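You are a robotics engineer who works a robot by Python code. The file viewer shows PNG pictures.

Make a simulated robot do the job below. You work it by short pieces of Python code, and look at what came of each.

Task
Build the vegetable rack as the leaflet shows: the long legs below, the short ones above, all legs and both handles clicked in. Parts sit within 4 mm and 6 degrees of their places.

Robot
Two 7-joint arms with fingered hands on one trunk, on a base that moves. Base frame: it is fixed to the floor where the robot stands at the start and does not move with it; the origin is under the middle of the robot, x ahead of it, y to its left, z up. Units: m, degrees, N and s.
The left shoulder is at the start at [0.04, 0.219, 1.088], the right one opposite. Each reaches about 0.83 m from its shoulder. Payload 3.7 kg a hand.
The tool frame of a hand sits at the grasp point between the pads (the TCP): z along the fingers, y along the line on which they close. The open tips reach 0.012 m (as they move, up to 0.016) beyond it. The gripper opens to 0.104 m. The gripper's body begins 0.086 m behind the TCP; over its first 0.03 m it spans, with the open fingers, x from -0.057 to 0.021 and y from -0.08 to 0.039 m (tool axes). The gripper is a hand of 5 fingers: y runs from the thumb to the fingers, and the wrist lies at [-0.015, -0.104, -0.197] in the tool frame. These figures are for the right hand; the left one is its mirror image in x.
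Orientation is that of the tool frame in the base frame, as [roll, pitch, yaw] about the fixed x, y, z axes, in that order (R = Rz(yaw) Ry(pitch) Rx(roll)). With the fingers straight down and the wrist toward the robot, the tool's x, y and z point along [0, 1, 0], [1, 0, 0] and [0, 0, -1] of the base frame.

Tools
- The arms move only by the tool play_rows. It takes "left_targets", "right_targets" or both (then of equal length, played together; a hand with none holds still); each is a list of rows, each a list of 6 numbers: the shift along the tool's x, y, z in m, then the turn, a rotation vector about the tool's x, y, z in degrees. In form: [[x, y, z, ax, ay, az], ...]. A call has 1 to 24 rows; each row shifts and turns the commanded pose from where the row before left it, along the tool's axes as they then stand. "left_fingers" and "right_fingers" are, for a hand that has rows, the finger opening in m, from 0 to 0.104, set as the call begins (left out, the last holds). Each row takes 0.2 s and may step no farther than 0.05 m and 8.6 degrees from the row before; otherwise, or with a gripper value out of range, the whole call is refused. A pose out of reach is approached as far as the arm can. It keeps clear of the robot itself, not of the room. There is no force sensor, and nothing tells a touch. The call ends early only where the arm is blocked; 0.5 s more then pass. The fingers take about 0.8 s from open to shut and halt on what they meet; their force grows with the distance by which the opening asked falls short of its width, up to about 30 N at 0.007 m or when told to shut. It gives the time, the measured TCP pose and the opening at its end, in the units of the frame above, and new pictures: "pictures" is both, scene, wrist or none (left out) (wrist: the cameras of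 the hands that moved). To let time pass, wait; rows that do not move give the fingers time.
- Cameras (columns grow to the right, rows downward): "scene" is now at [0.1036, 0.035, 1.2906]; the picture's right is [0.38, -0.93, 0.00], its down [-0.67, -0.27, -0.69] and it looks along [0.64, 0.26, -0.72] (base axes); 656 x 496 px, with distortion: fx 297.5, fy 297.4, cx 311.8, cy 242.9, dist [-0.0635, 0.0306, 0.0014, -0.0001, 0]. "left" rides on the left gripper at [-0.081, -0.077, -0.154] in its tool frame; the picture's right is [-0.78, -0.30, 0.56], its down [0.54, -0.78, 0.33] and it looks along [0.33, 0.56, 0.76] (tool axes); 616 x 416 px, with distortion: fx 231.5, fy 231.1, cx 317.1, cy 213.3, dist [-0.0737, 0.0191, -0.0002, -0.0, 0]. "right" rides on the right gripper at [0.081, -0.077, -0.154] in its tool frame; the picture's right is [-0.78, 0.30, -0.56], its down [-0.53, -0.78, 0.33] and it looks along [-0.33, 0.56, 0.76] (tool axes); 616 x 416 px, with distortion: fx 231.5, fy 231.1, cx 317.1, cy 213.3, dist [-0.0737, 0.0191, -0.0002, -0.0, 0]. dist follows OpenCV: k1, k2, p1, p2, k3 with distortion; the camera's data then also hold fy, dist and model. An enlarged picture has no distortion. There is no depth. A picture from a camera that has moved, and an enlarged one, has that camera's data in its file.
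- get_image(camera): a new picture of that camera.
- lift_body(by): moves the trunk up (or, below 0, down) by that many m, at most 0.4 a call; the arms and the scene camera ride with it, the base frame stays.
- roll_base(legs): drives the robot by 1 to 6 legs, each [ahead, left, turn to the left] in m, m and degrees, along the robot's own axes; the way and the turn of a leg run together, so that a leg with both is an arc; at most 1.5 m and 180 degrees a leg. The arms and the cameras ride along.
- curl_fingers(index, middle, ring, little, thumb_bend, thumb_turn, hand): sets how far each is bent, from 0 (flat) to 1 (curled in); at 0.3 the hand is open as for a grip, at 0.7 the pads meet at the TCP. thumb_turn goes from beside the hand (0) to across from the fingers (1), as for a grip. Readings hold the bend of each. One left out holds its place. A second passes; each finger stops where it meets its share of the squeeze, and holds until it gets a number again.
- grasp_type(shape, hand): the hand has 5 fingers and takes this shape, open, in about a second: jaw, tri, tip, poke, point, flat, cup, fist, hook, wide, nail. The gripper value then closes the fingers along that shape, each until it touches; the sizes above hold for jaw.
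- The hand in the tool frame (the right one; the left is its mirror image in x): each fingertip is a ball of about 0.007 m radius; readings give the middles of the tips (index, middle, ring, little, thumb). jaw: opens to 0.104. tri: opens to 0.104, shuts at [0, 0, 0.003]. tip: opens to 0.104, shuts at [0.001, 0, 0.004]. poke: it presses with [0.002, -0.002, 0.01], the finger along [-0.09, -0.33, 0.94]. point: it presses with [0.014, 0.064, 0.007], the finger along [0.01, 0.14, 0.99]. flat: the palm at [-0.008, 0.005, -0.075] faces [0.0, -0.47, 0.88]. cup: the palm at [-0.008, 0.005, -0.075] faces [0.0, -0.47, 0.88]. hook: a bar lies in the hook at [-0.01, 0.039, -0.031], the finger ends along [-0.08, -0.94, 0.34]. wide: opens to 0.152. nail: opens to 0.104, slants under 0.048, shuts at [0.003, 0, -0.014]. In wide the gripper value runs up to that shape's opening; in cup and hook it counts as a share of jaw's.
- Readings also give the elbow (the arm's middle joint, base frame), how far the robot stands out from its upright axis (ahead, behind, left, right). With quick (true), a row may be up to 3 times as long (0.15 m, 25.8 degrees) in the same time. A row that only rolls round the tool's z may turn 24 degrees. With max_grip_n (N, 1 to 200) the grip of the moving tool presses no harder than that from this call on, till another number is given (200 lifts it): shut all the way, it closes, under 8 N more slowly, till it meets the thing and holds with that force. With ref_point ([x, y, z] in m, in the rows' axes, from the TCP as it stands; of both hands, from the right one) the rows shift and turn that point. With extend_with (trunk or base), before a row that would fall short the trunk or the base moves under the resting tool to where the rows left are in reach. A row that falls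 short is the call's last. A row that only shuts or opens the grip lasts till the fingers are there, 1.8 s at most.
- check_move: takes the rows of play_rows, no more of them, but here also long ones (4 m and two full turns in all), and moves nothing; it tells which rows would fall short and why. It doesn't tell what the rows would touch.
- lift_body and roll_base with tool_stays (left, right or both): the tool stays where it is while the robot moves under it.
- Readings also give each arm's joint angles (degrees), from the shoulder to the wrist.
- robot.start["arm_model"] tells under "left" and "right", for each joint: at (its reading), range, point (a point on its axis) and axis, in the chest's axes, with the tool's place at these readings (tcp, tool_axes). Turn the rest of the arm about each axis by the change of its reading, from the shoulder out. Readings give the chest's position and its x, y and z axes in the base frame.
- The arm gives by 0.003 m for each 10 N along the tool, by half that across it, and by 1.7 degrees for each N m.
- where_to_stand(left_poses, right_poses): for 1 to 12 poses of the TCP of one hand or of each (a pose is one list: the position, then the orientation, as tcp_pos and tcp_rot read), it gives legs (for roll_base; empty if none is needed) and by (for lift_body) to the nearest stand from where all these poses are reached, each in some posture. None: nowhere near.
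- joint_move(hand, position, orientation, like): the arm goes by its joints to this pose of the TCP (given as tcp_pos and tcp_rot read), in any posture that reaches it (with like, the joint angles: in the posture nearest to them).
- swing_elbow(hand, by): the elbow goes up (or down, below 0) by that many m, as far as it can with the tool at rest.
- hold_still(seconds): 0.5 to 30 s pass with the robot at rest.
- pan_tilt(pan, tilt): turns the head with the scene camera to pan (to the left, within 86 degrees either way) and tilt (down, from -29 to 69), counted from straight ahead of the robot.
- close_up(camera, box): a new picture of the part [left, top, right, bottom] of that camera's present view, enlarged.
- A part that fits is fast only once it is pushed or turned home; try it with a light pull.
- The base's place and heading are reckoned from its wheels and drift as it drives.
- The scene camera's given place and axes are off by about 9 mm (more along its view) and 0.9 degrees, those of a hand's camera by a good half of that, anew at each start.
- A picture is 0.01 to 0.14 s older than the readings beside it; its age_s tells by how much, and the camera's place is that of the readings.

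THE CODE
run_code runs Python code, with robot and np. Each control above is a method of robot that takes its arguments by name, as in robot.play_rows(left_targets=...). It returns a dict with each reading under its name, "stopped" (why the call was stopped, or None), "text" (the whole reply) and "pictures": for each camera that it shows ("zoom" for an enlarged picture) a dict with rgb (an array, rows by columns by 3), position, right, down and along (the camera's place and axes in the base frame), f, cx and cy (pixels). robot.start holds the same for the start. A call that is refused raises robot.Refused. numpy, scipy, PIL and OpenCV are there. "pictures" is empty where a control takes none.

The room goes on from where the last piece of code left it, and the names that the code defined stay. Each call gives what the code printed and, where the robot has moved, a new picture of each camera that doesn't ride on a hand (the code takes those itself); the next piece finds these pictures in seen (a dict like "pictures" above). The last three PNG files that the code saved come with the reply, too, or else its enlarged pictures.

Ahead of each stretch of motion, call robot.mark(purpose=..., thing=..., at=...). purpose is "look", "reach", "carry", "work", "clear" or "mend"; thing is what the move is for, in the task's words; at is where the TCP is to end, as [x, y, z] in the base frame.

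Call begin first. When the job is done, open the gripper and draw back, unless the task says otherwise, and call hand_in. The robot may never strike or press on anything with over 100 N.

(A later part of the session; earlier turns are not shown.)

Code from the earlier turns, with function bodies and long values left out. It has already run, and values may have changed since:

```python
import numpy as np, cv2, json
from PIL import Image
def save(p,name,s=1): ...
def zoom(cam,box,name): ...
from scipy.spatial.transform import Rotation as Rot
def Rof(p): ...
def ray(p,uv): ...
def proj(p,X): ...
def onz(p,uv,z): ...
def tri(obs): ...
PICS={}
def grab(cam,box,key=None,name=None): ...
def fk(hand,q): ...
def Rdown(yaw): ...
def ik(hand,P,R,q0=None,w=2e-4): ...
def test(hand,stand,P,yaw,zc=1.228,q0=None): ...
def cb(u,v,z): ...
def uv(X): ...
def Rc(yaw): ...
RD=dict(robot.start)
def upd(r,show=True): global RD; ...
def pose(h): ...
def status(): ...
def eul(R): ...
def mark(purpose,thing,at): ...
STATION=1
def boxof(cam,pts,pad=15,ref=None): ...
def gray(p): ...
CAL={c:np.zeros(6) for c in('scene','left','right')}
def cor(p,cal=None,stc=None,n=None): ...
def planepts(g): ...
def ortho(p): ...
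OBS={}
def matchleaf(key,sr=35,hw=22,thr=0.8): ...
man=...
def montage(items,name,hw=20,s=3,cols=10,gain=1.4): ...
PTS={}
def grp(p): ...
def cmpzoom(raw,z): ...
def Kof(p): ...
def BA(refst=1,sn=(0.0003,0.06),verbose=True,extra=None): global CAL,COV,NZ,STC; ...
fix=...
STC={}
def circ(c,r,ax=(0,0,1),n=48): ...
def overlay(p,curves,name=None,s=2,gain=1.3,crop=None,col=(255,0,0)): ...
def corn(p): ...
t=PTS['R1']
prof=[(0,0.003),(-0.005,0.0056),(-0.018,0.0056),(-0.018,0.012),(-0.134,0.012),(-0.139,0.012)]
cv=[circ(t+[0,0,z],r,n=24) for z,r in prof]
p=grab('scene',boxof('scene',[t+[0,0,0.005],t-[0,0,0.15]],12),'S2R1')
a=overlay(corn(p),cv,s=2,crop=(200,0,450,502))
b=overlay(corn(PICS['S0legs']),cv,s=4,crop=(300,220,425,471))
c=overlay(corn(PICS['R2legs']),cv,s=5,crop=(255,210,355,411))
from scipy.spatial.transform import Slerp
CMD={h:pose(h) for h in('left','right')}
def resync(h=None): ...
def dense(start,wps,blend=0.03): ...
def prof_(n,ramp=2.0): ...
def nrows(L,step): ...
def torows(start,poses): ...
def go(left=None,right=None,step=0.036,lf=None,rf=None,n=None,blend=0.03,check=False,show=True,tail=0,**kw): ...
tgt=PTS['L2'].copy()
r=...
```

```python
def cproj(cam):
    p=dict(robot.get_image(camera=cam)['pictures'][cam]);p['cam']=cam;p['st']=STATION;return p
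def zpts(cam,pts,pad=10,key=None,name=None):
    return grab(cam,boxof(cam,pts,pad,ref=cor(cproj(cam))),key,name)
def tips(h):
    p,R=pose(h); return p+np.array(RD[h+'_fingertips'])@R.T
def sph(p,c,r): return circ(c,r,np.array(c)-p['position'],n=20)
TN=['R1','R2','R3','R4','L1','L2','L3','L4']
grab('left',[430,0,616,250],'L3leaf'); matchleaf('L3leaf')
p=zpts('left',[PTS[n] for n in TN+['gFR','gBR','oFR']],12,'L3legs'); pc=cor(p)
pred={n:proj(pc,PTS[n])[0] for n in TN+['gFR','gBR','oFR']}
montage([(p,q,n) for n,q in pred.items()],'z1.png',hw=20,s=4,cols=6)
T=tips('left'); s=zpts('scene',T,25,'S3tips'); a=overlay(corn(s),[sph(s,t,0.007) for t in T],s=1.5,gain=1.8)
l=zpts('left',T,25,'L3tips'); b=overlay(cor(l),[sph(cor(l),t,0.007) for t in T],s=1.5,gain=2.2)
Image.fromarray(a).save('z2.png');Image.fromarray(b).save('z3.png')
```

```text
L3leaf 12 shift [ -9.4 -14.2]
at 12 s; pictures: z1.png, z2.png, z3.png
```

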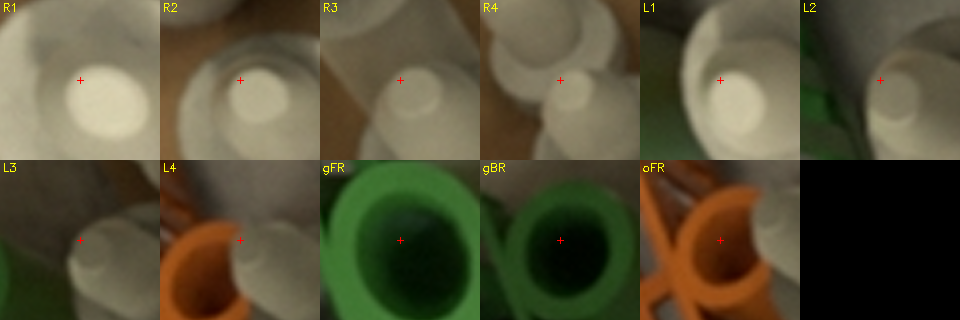

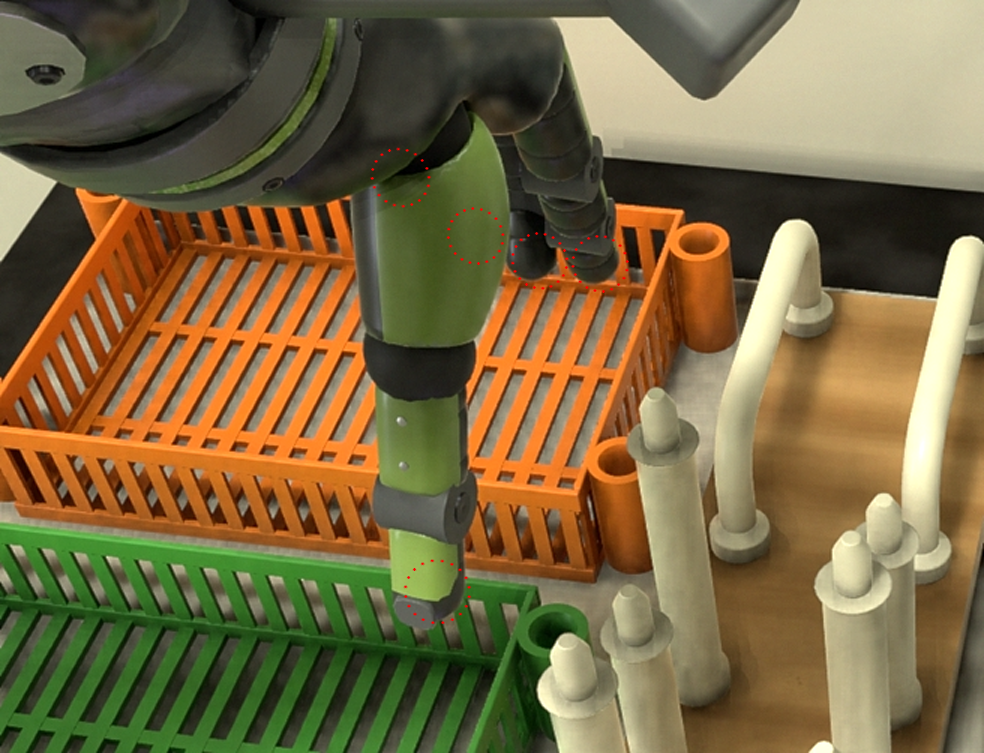

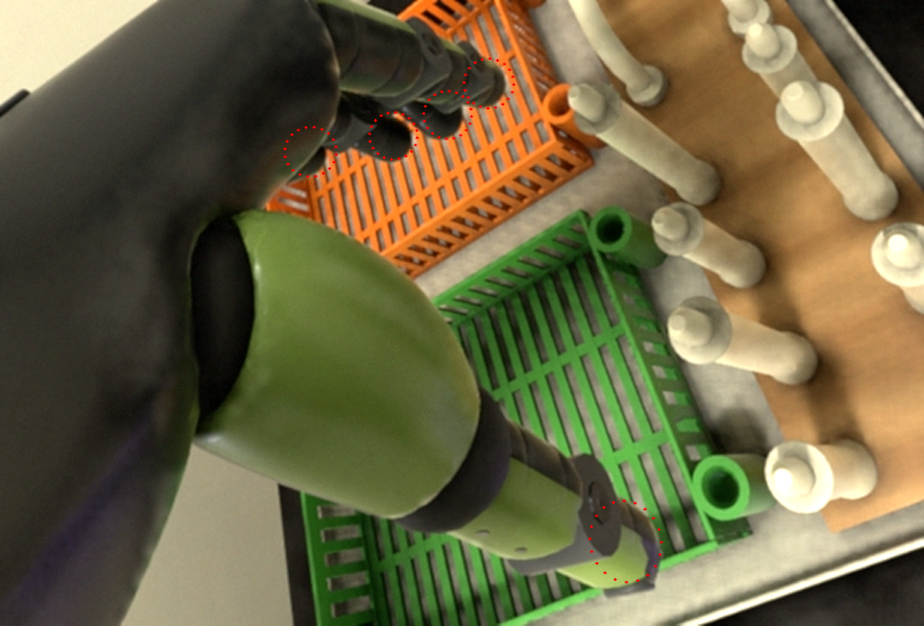

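```python
off=dict(R1=(6.75,5.5),R2=(4.75,3.5),R3=(3.75,2.75),R4=(2.75,2.5),L1=(3.5,6),L2=(4,4.75),L3=(2.25,2.75),L4=(1.5,2.5),gFR=(3.25,4.25),gBR=(1.75,2.25))
for n,d in off.items(): OBS[('L3legs',n)]=pred[n]+d
KN=[('S3tips',T[0],np.array([592,256])/1.5),('S3tips',T[1],np.array([533,256])/1.5),('L3tips',T[0],np.array([484,83])/1.5),('L3tips',T[1],np.array([441,117])/1.5),('L3tips',T[2],np.array([390,138])/1.5)]
def extra(cal):
    out=[]
    for k,X,q in KN:
        p=cor(PICS[k],cal); out+=list((proj(p,X)[0]-q)/p['f']*np.linalg.norm(X-p['position'])/0.0012)
    return out
BA(extra=extra); print(np.round(np.array(extra(CAL))*1.2,1))
for n in PTS:
    if n[0]!='f': print(n,uv(PTS[n]))
```

```text
L0leaf 53 rms px 0.11 noise [-0.27 -0.07 -0.26] [ 0.023 -0.022 -0.047]
L0s 5 rms px 0.29 noise [-0.27 -0.07 -0.26] [ 0.023 -0.022 -0.047]
L2leaf 22 rms px 0.09 noise [ 0.39  0.18 -0.  ] [-0.05   0.072  0.042]
L2legs 11 rms px 0.36 noise [ 0.39  0.18 -0.  ] [-0.05   0.072  0.042]
L3leaf 12 rms px 0.10 noise [-0.15 -0.19  0.34] [ 0.025 -0.039  0.012]
L3legs 10 rms px 0.34 noise [-0.15 -0.19  0.34] [ 0.025 -0.039  0.012]
R0h 1 rms px 0.22 noise [ 0.21 -0.1  -0.12] [ 0.004  0.063 -0.007]
R0leaf 64 rms px 0.09 noise [ 0.21 -0.1  -0.12] [ 0.004  0.063 -0.007]
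R2leaf 53 rms px 0.11 noise [-0.2   0.08  0.18] [-0.001 -0.046  0.016]
R2legs 11 rms px 0.47 noise [-0.2   0.08  0.18] [-0.001 -0.046  0.016]
S0legs 9 rms px 0.46 noise [-0.18 -0.02  0.09] [ 0.006 -0.062  0.006]
S1leaf 55 rms px 0.09 noise [ 0.21 -0.02  0.06] [-0.016  0.071  0.006]
S2leaf 67 rms px 0.10 noise [-0.05  0.   -0.16] [ 0.018 -0.025 -0.01 ]
S2legs 10 rms px 0.57 noise [-0.05  0.   -0.16] [ 0.018 -0.025 -0.01 ]
s0 65 rms px 0.07 noise [-0.18 -0.02  0.09] [ 0.006 -0.062  0.006]
scene [ 1.2 -4.8 -0.7] [ 0.52 -0.59  0.39] sd [0.5 0.8 1. ] [0.07 0.07 0.08]
left [-3.6 -2.5 13.1] [-0.3   0.19  0.19] sd [0.6 0.6 1.1] [0.1  0.08 0.09]
right [ 0.8 -1.2 10.1] [0.09 0.52 0.27] sd [0.8 0.8 0.9] [0.09 0.09 0.09]
{0: ([0.4, -1.2], 0.15)} cost 124.2723858885528 672
[ 0.4  0.4 -0.  -0.3 -0.1  0.7  0.4  0.  -0.7  0.1]
R1 [0.4148 0.0919 1.0121]
R2 [0.465  0.0918 0.977 ]
R3 [0.5148 0.0918 1.0128]
R4 [0.565  0.0918 0.9778]
L1 [0.4148 0.1623 0.9768]
L2 [0.465  0.1623 1.0124]
L3 [0.5153 0.1625 0.977 ]
L4 [0.5649 0.1625 1.0126]
gFR [0.4248 0.2096 0.9039]
gBR [0.555  0.2089 0.9052]
oFR [0.6392 0.2069 0.9067]
at 12 s; pictures: none, as the robot has not moved
```

```python
SG={'left':1,'right':-1}
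def legpose(h,tip,yaw,dz=0.034):
    R=Rc(yaw); return np.array(tip)-[0,0,dz]-R[:,0]*SG[h]*0.002,R
g=legpose('left',PTS['L2'],0)
go(left=[(g[0]+[0,0,0.06],g[1]),g],lf=0.042,step=0.025)
print(RD['left_fingertips'])
s=zpts('scene',[g[0]+[0,0,0.04],g[0]-[0,0,0.04]],30,None,'z1.png')
l=zpts('left',np.r_[tips('left'),[g[0]-[0,0,0.1]]],35,None); overlay(l,[],'z2.png',s=1.3,gain=2.2)
```

```text
t 13.7 base [0.0263, 0.0016, 22.9] chest z 1.2276
  left uvz [0.4642 0.1604 0.9787] rot [-0.3 -0.1  0.2] w 0.0422 q [ 77  54 -86 130  43 -82  80] elb [0.27 0.46 1.18]
  right uvz [ 0.3811 -0.0879  1.3191] rot [-0.1  0.2 -0.6] w 0.1034 q [126  30 -68 112 -83 110 -97] elb [ 0.29 -0.37  1.4 ]
   left meas-cmd uvz mm [-0.8  0.1  0.3] deg [-0.3 -0.1  0.2]
[[-0.0061, 0.0265, 0.0036], [0.0109, 0.0274, 0.0044], [0.0267, 0.0289, 0.0001], [0.0433, 0.0309, -0.012], [-0.0003, -0.029, 0.0028]]
at 14 s; pictures: scene, z1.png, z2.png
```

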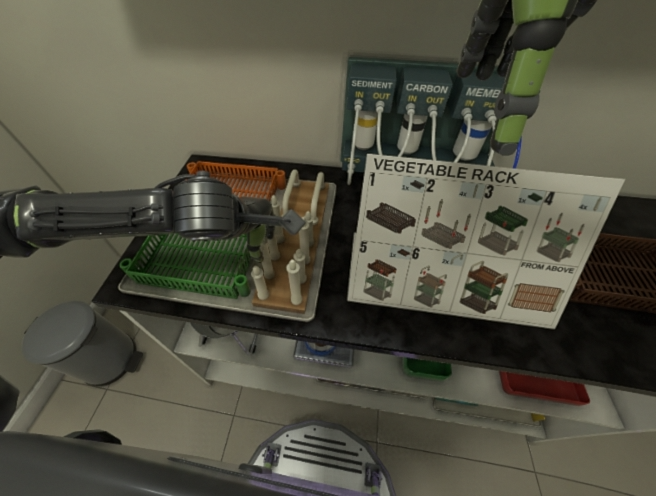

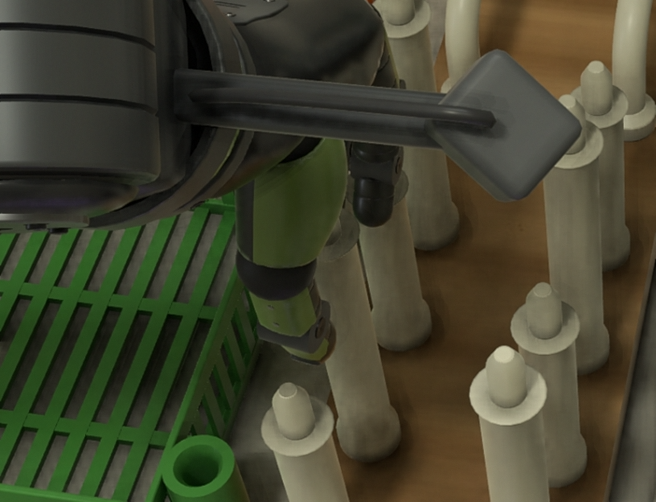

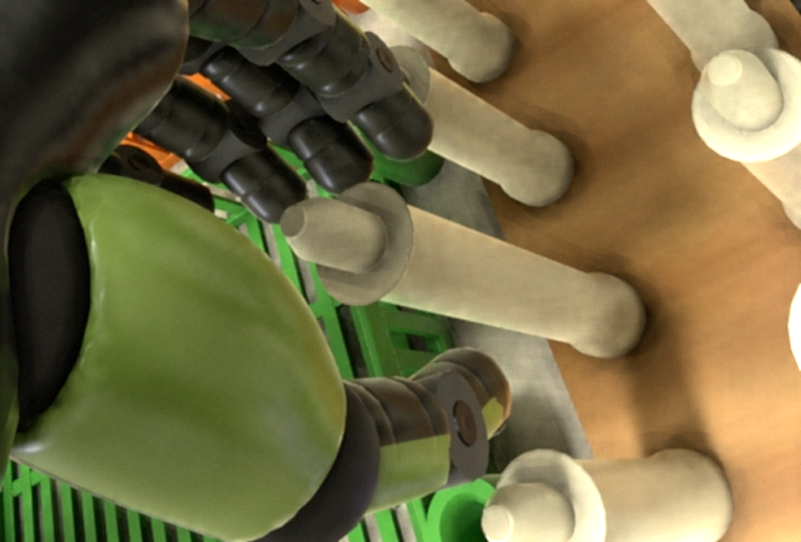

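```python
p=zpts('left',[PTS[n] for n in ['L1','L2','R2','R3','R1','R4']],15,'L4legs'); pc=cor(p)
pred={n:proj(pc,PTS[n])[0] for n in ['L1','L2','R1','R2','R3','R4']}
montage([(p,q,n) for n,q in pred.items()],'z1.png',hw=20,s=4,cols=6,gain=1.7)
def grip(h,w,**kw):
    r=upd(robot.play_rows(**{h+'_targets':[[0.]*6],h+'_fingers':w},**kw),False)
    p,R=pose(h); print(h,'w',RD[h+'_gripper_width'],'tips',RD[h+'_fingertips'],'meas-cmd',np.round(uv(p-CMD[h][0])*1e3,1),'t',RD['clock']); return r
grip('left',0.0)
l=zpts('left',np.r_[tips('left'),[g[0]-[0,0,0.1]]],35,'L4grip'); 
def legcurves(tip,ax,L):
    ax=np.array(ax)/np.linalg.norm(ax)
    return [circ(tip-ax*z,r,ax,24) for z,r in [(0,.003),(.0195,.0117),(.0195+L,.0117)]]
overlay(cor(l),legcurves(PTS['L2'],[0,0,1],0.12),'z2.png',s=1.6,gain=2.0)
```

```text
left w 0.0083 tips [[-0.0056, 0.0105, 0.0053], [0.011, 0.0104, 0.0038], [0.0271, 0.0049, 0.0009], [0.0437, 0.0051, -0.012], [0.0004, -0.0145, 0.0029]] meas-cmd [-0.7  0.2  0.8] t 15.4
at 15 s; pictures: scene, z1.png, z2.png
```

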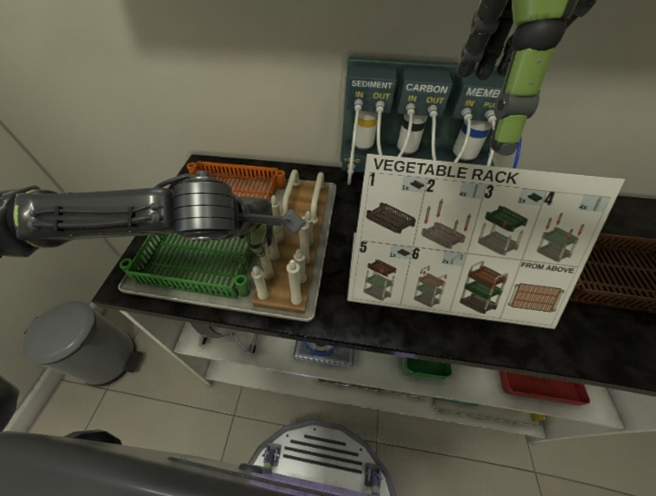

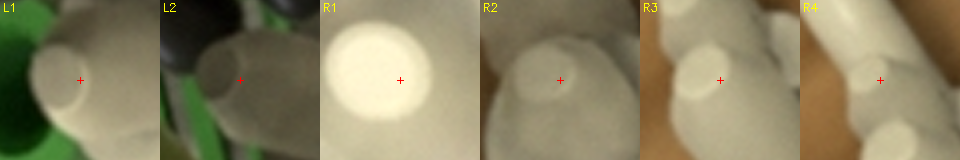

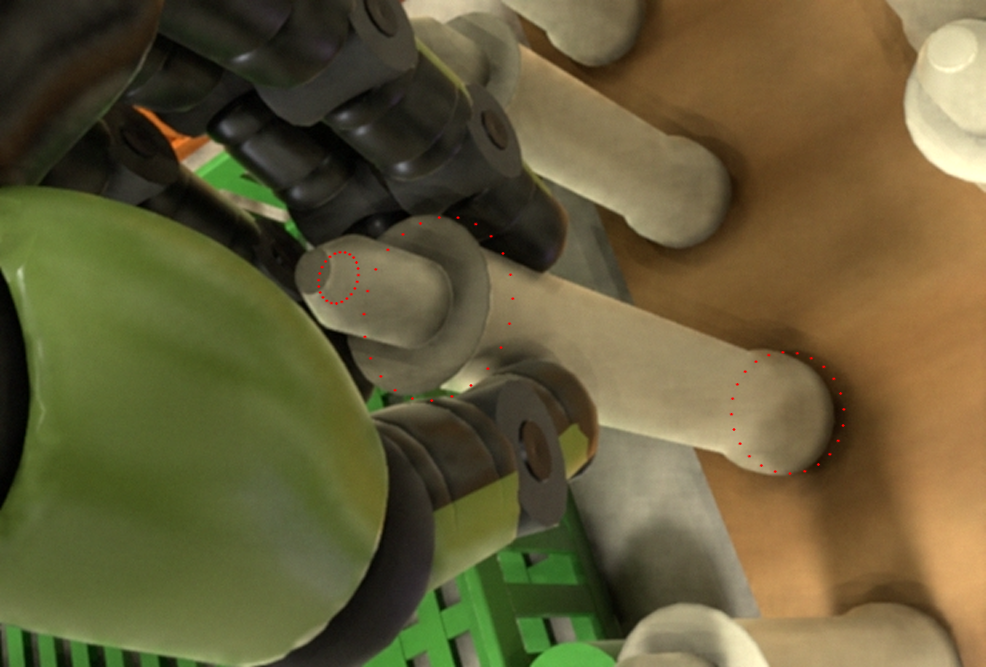

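```python
off=dict(L1=(-5.5,-.5),L2=(-5.25,-2.75),R1=(-5.5,-2),R2=(-3.75,-2),R3=(-4.25,-1.75),R4=(-3,-1.75))
for n,d in off.items(): OBS[('L4legs',n)]=pred[n]+d
print(PICS['L4legs']['f'])
BA(extra=extra); print(np.round(np.array(extra(CAL))*1.2,1))
for n in TN: print(n,uv(PTS[n]))
def camintool(h,p):
    P,R=pose(h); return R.T@(p['position']-P), R.T@Rof(p)
for i in range(2):
    print(camintool('left',cproj('left')), camintool('right',cproj('right')))
```

```text
399.0
L0leaf 53 rms px 0.11 noise [-0.31 -0.15 -0.33] [ 0.019 -0.032 -0.04 ]
L0s 5 rms px 0.38 noise [-0.31 -0.15 -0.33] [ 0.019 -0.032 -0.04 ]
L2leaf 22 rms px 0.09 noise [0.48 0.14 0.03] [-0.042  0.069  0.045]
L2legs 11 rms px 0.37 noise [0.48 0.14 0.03] [-0.042  0.069  0.045]
L3leaf 12 rms px 0.12 noise [-0.59 -0.28  0.28] [ 0.041 -0.07   0.012]
L3legs 10 rms px 0.36 noise [-0.59 -0.28  0.28] [ 0.041 -0.07   0.012]
L4legs 6 rms px 0.50 noise [0.45 0.23 0.1 ] [-0.024  0.049 -0.011]
R0h 1 rms px 0.16 noise [ 0.23 -0.1  -0.16] [ 0.007  0.057 -0.007]
R0leaf 64 rms px 0.09 noise [ 0.23 -0.1  -0.16] [ 0.007  0.057 -0.007]
R2leaf 53 rms px 0.11 noise [-0.22  0.09  0.21] [-0.002 -0.04   0.018]
R2legs 11 rms px 0.46 noise [-0.22  0.09  0.21] [-0.002 -0.04   0.018]
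S0legs 9 rms px 0.49 noise [-0.18 -0.08  0.  ] [ 0.026 -0.06   0.005]
S1leaf 55 rms px 0.09 noise [0.18 0.   0.04] [-0.032  0.058  0.011]
S2leaf 67 rms px 0.11 noise [-0.03 -0.02 -0.07] [ 0.038 -0.022 -0.01 ]
S2legs 10 rms px 0.56 noise [-0.03 -0.02 -0.07] [ 0.038 -0.022 -0.01 ]
s0 65 rms px 0.07 noise [-0.18 -0.08  0.  ] [ 0.026 -0.06   0.005]
scene [ 1.2 -5.  -1. ] [ 0.53 -0.61  0.42] sd [0.5 0.8 1. ] [0.07 0.07 0.08]
left [-3.  -2.3 12.1] [-0.27  0.11  0.18] sd [0.6 0.5 1. ] [0.09 0.07 0.08]
right [ 0.8 -0.6  9.7] [0.16 0.51 0.31] sd [0.8 0.8 0.9] [0.08 0.08 0.09]
{0: ([0.6, -0.8], 0.12)} cost 140.0436985222714 684
[ 0.5  0.9  0.1  0.1 -0.4  0.6  0.1 -0.1 -0.9 -0.1]
R1 [0.4144 0.0918 1.0136]
R2 [0.4645 0.0918 0.9786]
R3 [0.5141 0.0917 1.0144]
R4 [0.5643 0.0917 0.9793]
L1 [0.4144 0.1621 0.9787]
L2 [0.4645 0.162  1.0142]
L3 [0.5146 0.1623 0.9787]
L4 [0.5641 0.1622 1.0142]
(array([-0.0822, -0.0766, -0.1551]), array([[-0.7748,  0.5354,  0.3362],
       [-0.2968, -0.7776,  0.5543],
       [ 0.5581,  0.3297,  0.7614]])) (array([ 0.0826, -0.0768, -0.1547]), array([[-0.7757, -0.5353, -0.3342],
       [ 0.2956, -0.7761,  0.5571],
       [-0.5576,  0.3334,  0.7603]]))
(array([-0.0822, -0.0766, -0.1551]), array([[-0.7748,  0.5354,  0.3362],
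       [-0.2968, -0.7776,  0.5543],
       [ 0.5581,  0.3297,  0.7614]])) (array([ 0.0826, -0.0768, -0.1547]), array([[-0.7757, -0.5353, -0.3342],
       [ 0.2956, -0.7761,  0.5571],
       [-0.5576,  0.3334,  0.7603]]))
at 15 s; pictures: none, as the robot has not moved
```

```python
mark('carry','long leg',cb(0.52,-0.467,1.0))
p0=CMD['left'][0]
def timed(h,wps,n,blend=0.03,ramp=2.0):
    s,X,sl=dense(CMD[h],wps,blend); t=np.minimum(prof_(n,ramp)*s[-1],s[-1])
    return [(np.array([np.interp(a,s,X[:,k]) for k in range(3)]),sl(a).as_matrix()) for a in t]
def play(left=None,right=None,lf=None,rf=None,check=False,show=True,**kw):
    W={h:list(w) for h,w in(('left',left),('right',right)) if w is not None}; n=max(len(w) for w in W.values())
    args={h+'_targets':torows(CMD[h],w+[w[-1]]*(n-len(w))) for h,w in W.items()}
    if check: r=robot.check_move(**args); print(r['text']); return r
    if lf is not None: args['left_fingers']=lf
    if rf is not None: args['right_fingers']=rf
    r=upd(robot.play_rows(**args,**kw),False)
    for h in W: CMD[h]=W[h][-1]
    if show: status()
    for h in W:
        p,R=pose(h); print('  ',h,'meas-cmd uvz mm',np.round(uv(p-CMD[h][0])*1e3,1),'deg',np.round(uv(np.degrees(Rot.from_matrix(R@CMD[h][1].T).as_rotvec())),2))
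    return r
def chain(h,*segs):
    # segs: (waypoints, rows) or an int (rows of waiting)
    keep=CMD[h]; out=[]
    for s in segs:
        if isinstance(s,int): out+=[CMD[h]]*s
        else: out+=timed(h,*s); CMD[h]=out[-1]
    CMD[h]=keep; return out
Lp=chain('left',([(p0+[0,0,0.012],)],2),([(p0+[0,0,0.15],),(cb(0.43,0.32,1.16),Rc(0))],11,0.04))
gR=legpose('right',PTS['R1'],10)
Rp=chain('right',5,([(cb(0.40,-0.03,1.17),Rc(5)),(gR[0]+[0,0,0.10],gR[1])],11,0.06))
play(Lp,Rp,check=True)
```

```text
every row is in reach
left fingertips at the last pose, as now bent (base frame): [[0.28, 0.463, 1.155], [0.273, 0.479, 1.156], [0.261, 0.491, 1.159], [0.256, 0.506, 1.172], [0.254, 0.459, 1.157]]
right fingertips at the last pose, as now bent (base frame): [[0.388, 0.286, 1.077], [0.398, 0.273, 1.076], [0.408, 0.259, 1.08], [0.414, 0.245, 1.099], [0.294, 0.217, 1.078]]
at 15 s; pictures: scene
```

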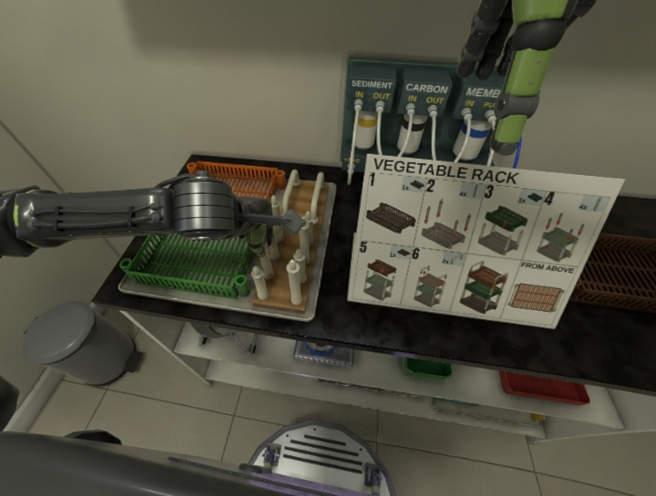

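```python
play(Lp,Rp,rf=0.042)
print(RD['left_fingertips'])
P,R=pose('left')
l=zpts('left',[P+R@[0,0,-0.04],P+R@[0,0,0.135]],25,'L5leg'); overlay(l,[],'z1.png',s=1.3,gain=1.8)
s=zpts('scene',[P+R@[0,0,-0.04],P+R@[0,0,0.135]],15,'S5leg'); overlay(s,[],'z2.png',s=1.3,gain=1.4)
save(cproj('right'),'z3.png',1.3)
```

```text
t 19.1 base [0.0263, 0.0016, 22.9] chest z 1.2257
  left uvz [0.4303 0.3185 1.1606] rot [-0.2 -0.1  0.2] w 0.0001 q [ 96  82 -66 127  82 -87  45] elb [0.14 0.53 1.24]
  right uvz [0.4134 0.0934 1.0786] rot [-0.2 -0.1  9.9] w 0.0434 q [ 107    3  -94  111 -112   86  -80] elb [ 0.37 -0.22  1.31]
   left meas-cmd uvz mm [ 0.3 -1.5  0.6] deg [-0.2 -0.1  0.2]
   right meas-cmd uvz mm [-0.6 -0.4 -1. ] deg [-0.18 -0.13 -0.1 ]
[[-0.0074, 0.0039, 0.0045], [0.0088, 0.0039, 0.0042], [0.0263, 0.0035, 0.0006], [0.0437, 0.0051, -0.012], [-0.0003, 0.001, 0.0]]
at 20 s; pictures: scene, z1.png, z2.png, z3.png
```

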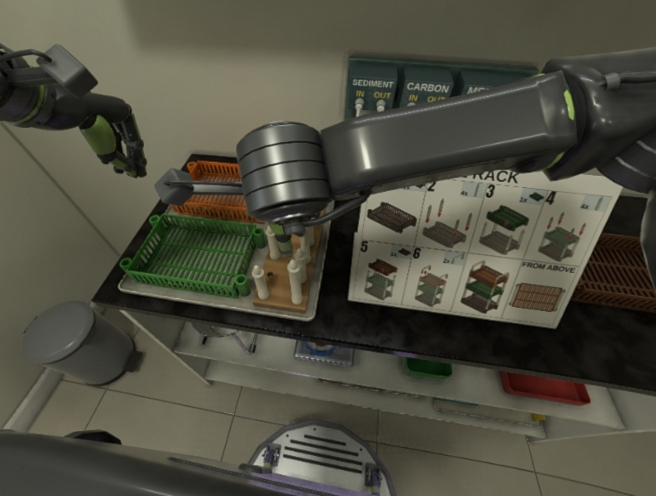

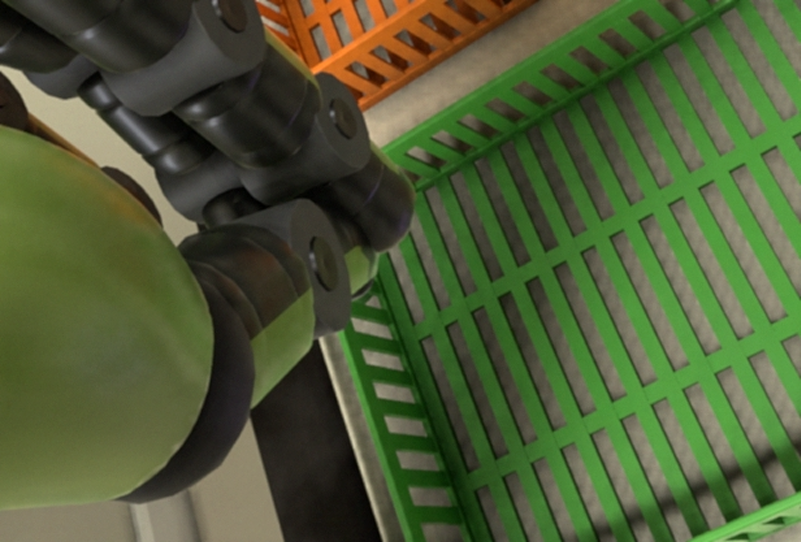

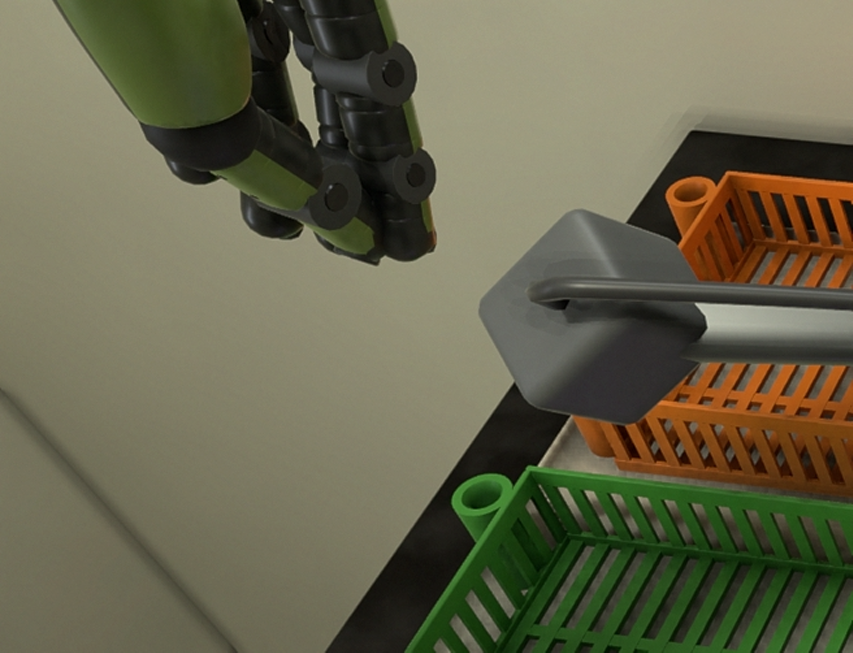

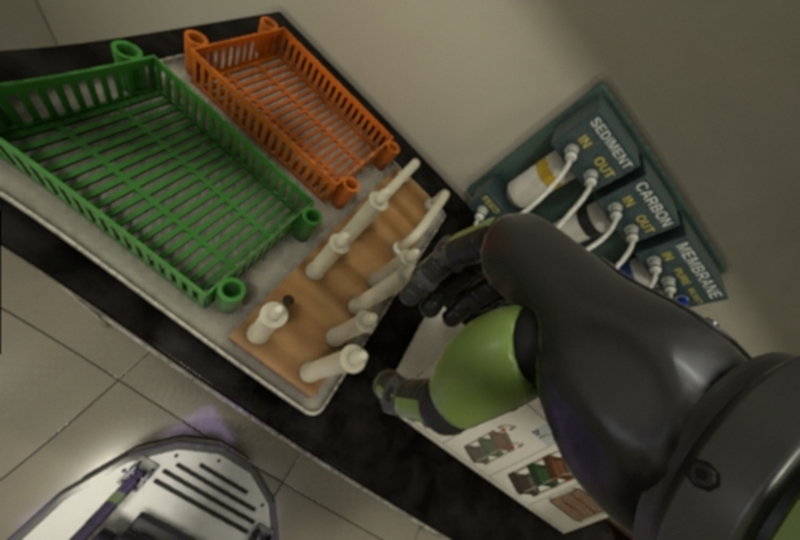

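```python
overlay(cproj('left'),[],'z1.png',s=2,gain=1.6)
overlay(cproj('right'),[],'z2.png',s=2,gain=1.6)
overlay(cproj('scene'),[],'z3.png',s=2,gain=1.6)
```

```text
at 20 s; pictures: z1.png, z2.png, z3.png
```

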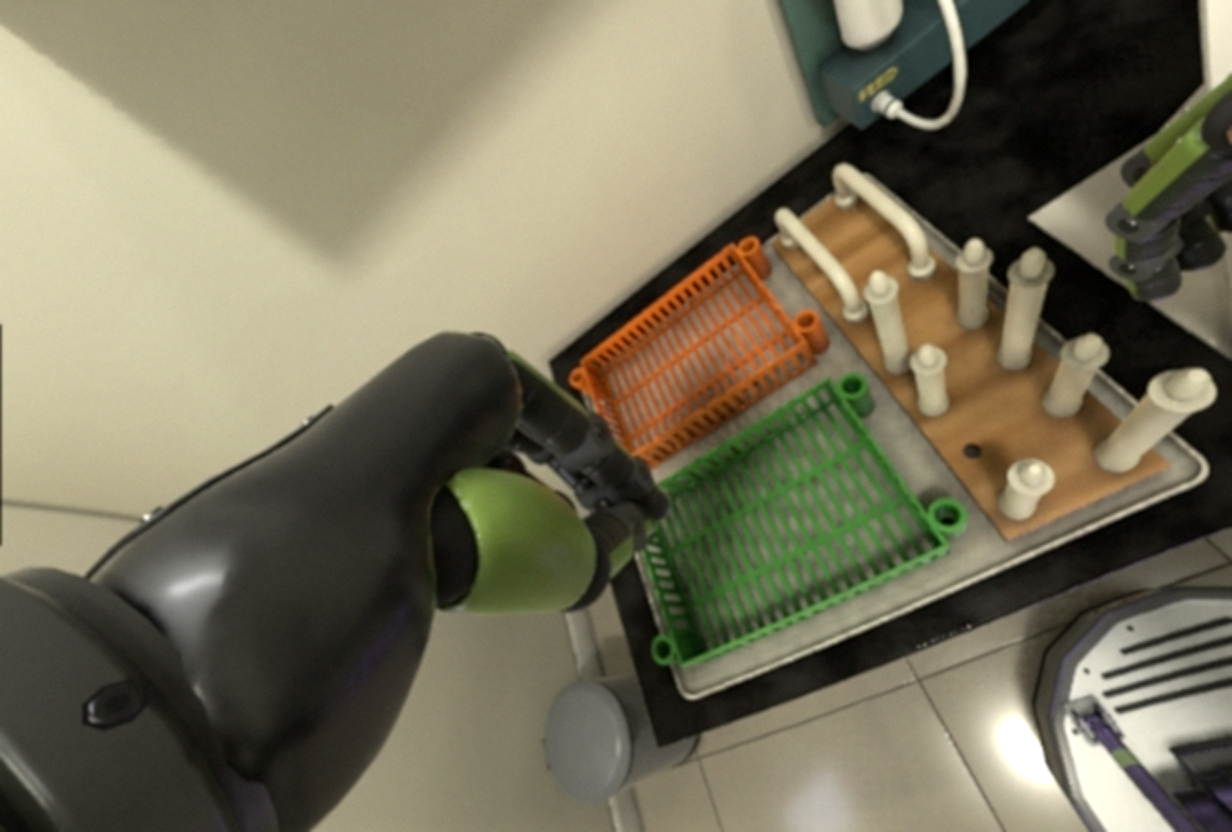

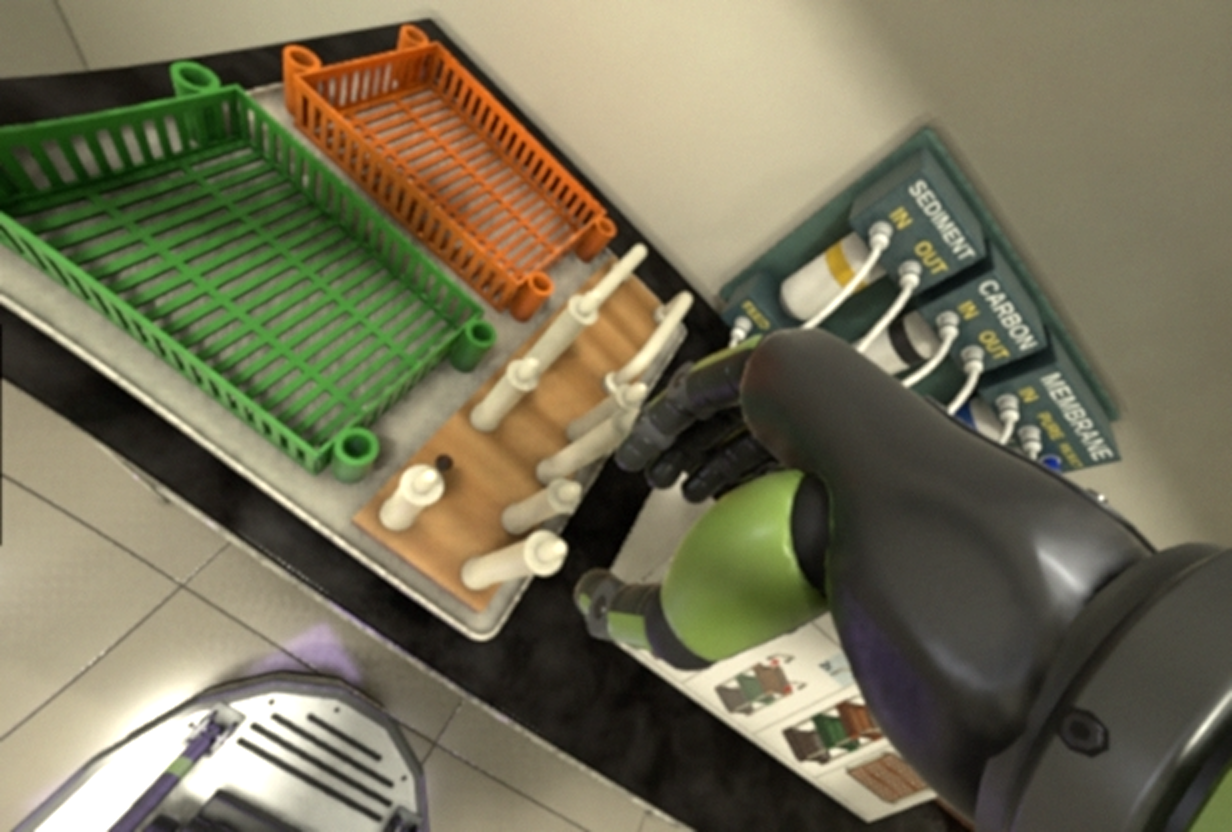

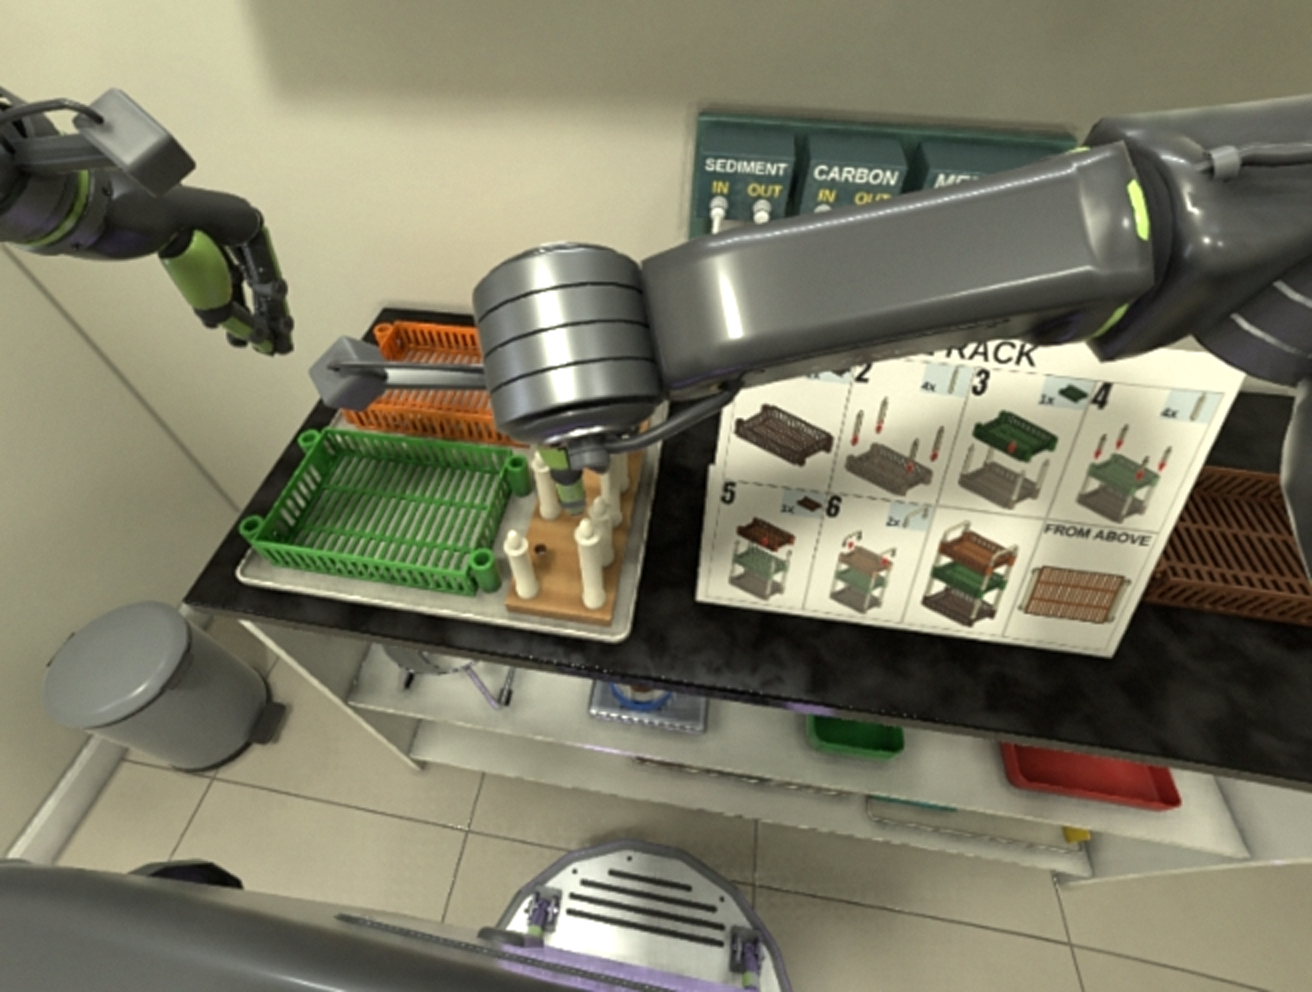

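```python
overlay(grab('right',[0,0,300,200]),[],'z1.png',s=1.5,gain=1.6)
overlay(grab('left',[260,260,480,416]),[],'z2.png',s=1.5,gain=1.6)
overlay(grab('left',[260,60,500,240]),[],'z3.png',s=1.5,gain=1.6)
print(robot.get_image(camera='scene')['text'][:300])
```

```text
taken
at 20 s; pictures: z1.png, z2.png, z3.png
```

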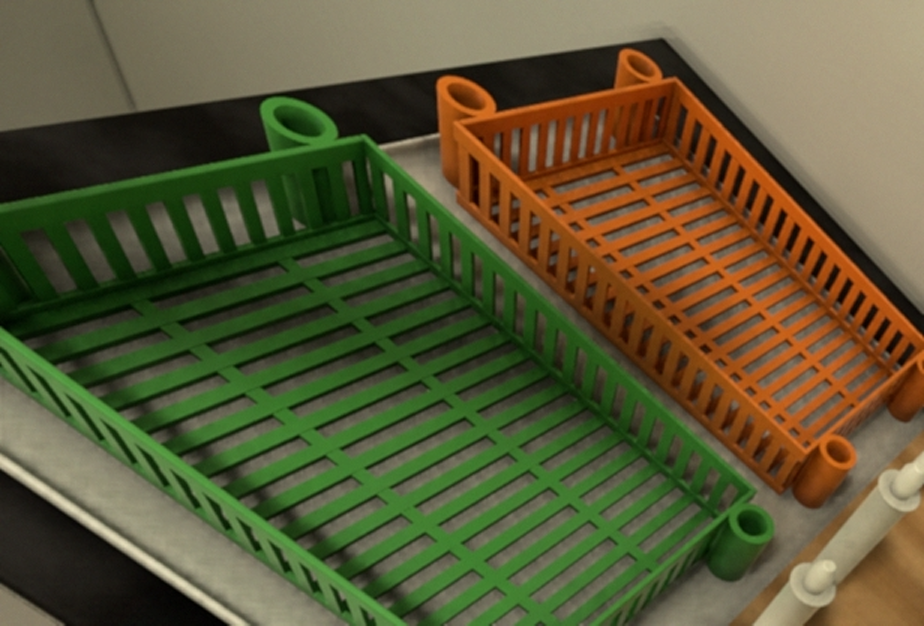

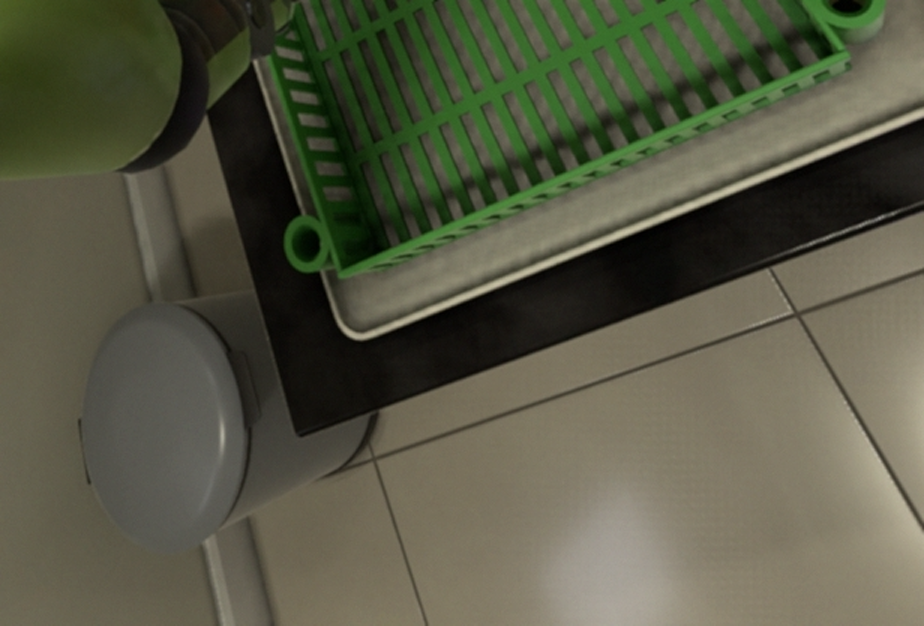

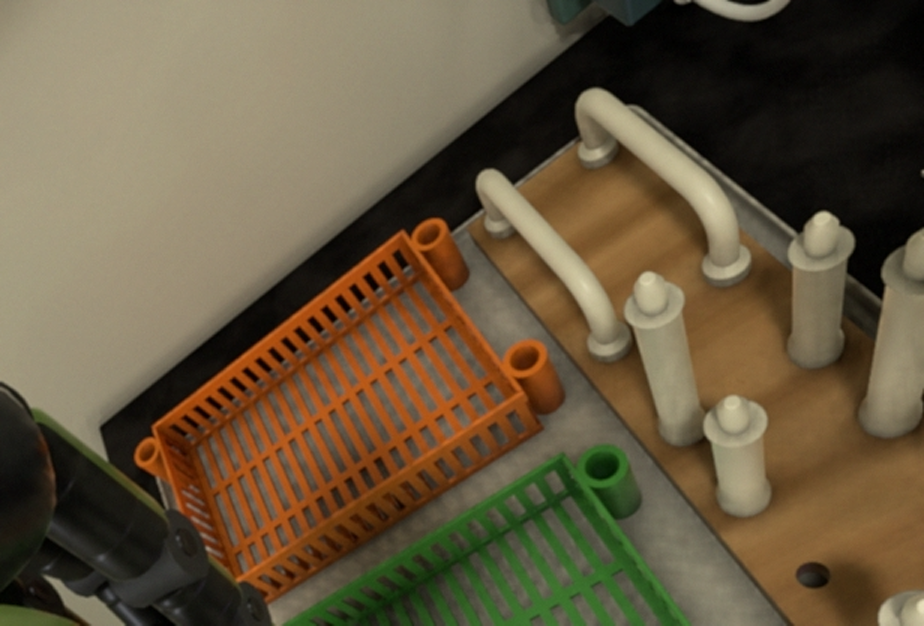

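```python
mark('mend','dropped long leg',CMD['left'][0])
r=upd(robot.pan_tilt(pan=60,tilt=55),False)
overlay(cproj('scene'),[],'z1.png',s=2,gain=1.6)
```

```text
at 22 s; pictures: scene, z1.png
```

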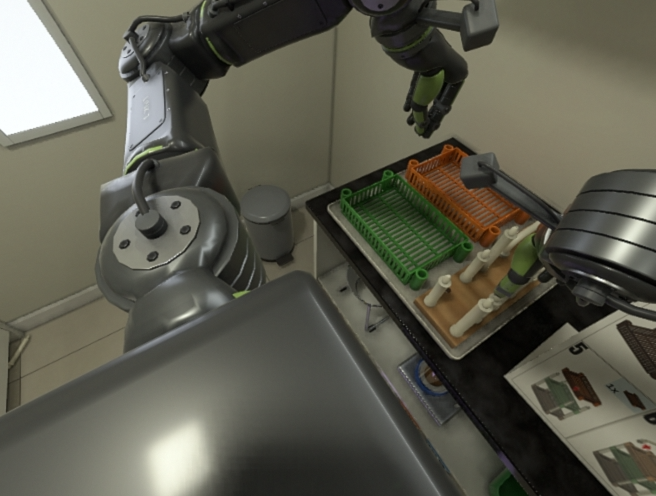

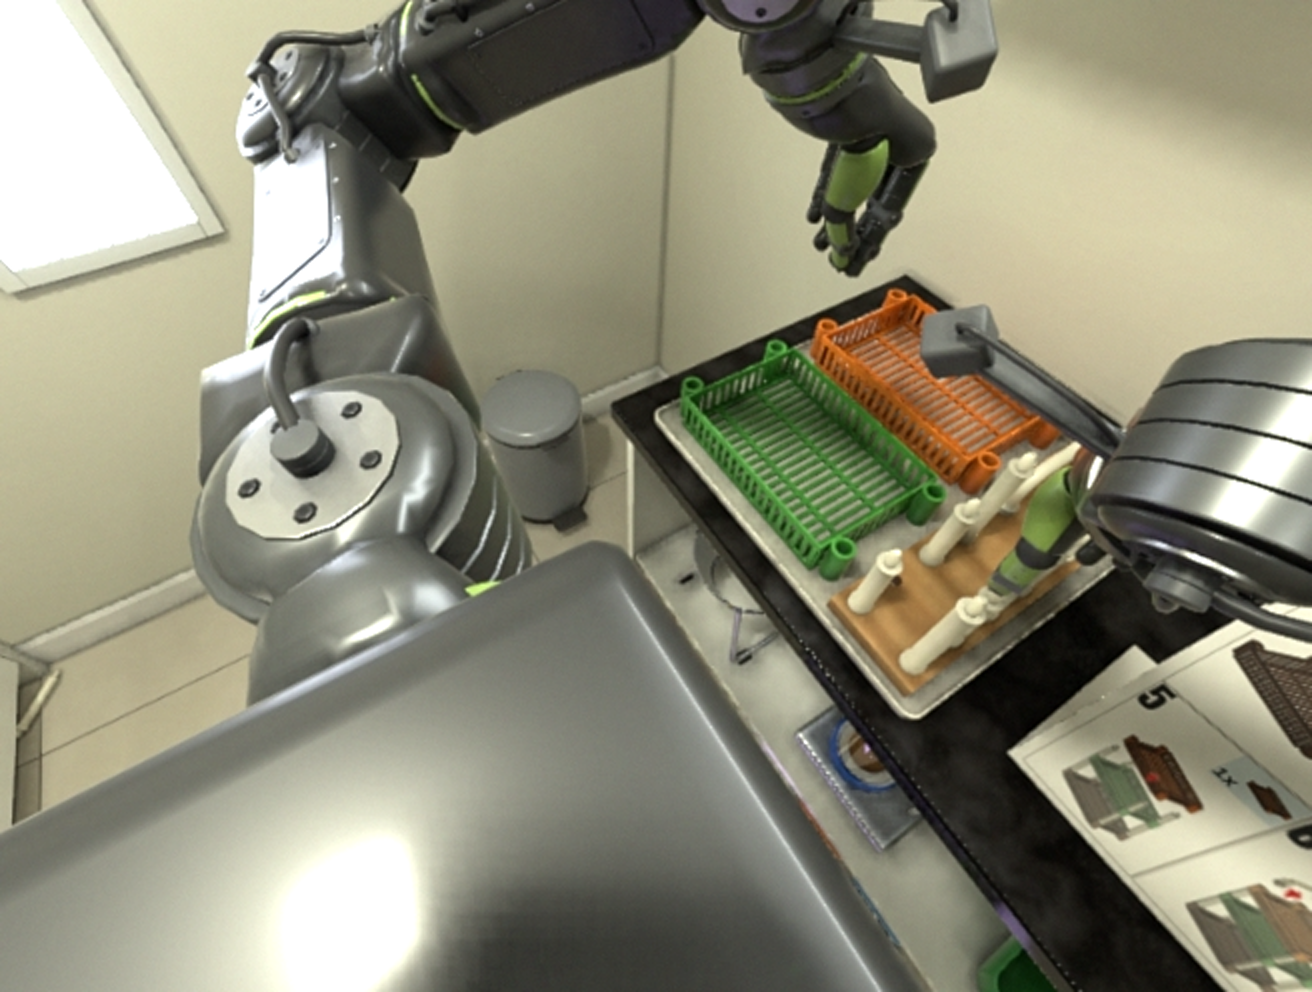

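```python
p=grab('scene',[0,300,110,410],'Sfl0'); overlay(p,[],'z1.png',s=1.3,gain=1.2)
s=cor(cproj('scene'))
for q in [(28,337),(11,367),(25,333),(20,380),(20,405),(100,288)]: print(q,uv(onz(s,q,0.01)))
r=upd(robot.pan_tilt(pan=86,tilt=40),False)
overlay(cproj('scene'),[],'z2.png',s=2,gain=1.3)
```

```text
(28, 337) [-0.8978  1.1712  0.01  ]
(11, 367) [-0.9662  1.0517  0.01  ]
(25, 333) [-0.9105  1.2019  0.01  ]
(20, 380) [-0.9301  0.9655  0.01  ]
(20, 405) [-0.9284  0.8501  0.01  ]
(100, 288) [-0.5455  1.2715  0.01  ]
at 23 s; pictures: scene, z1.png, z2.png
```

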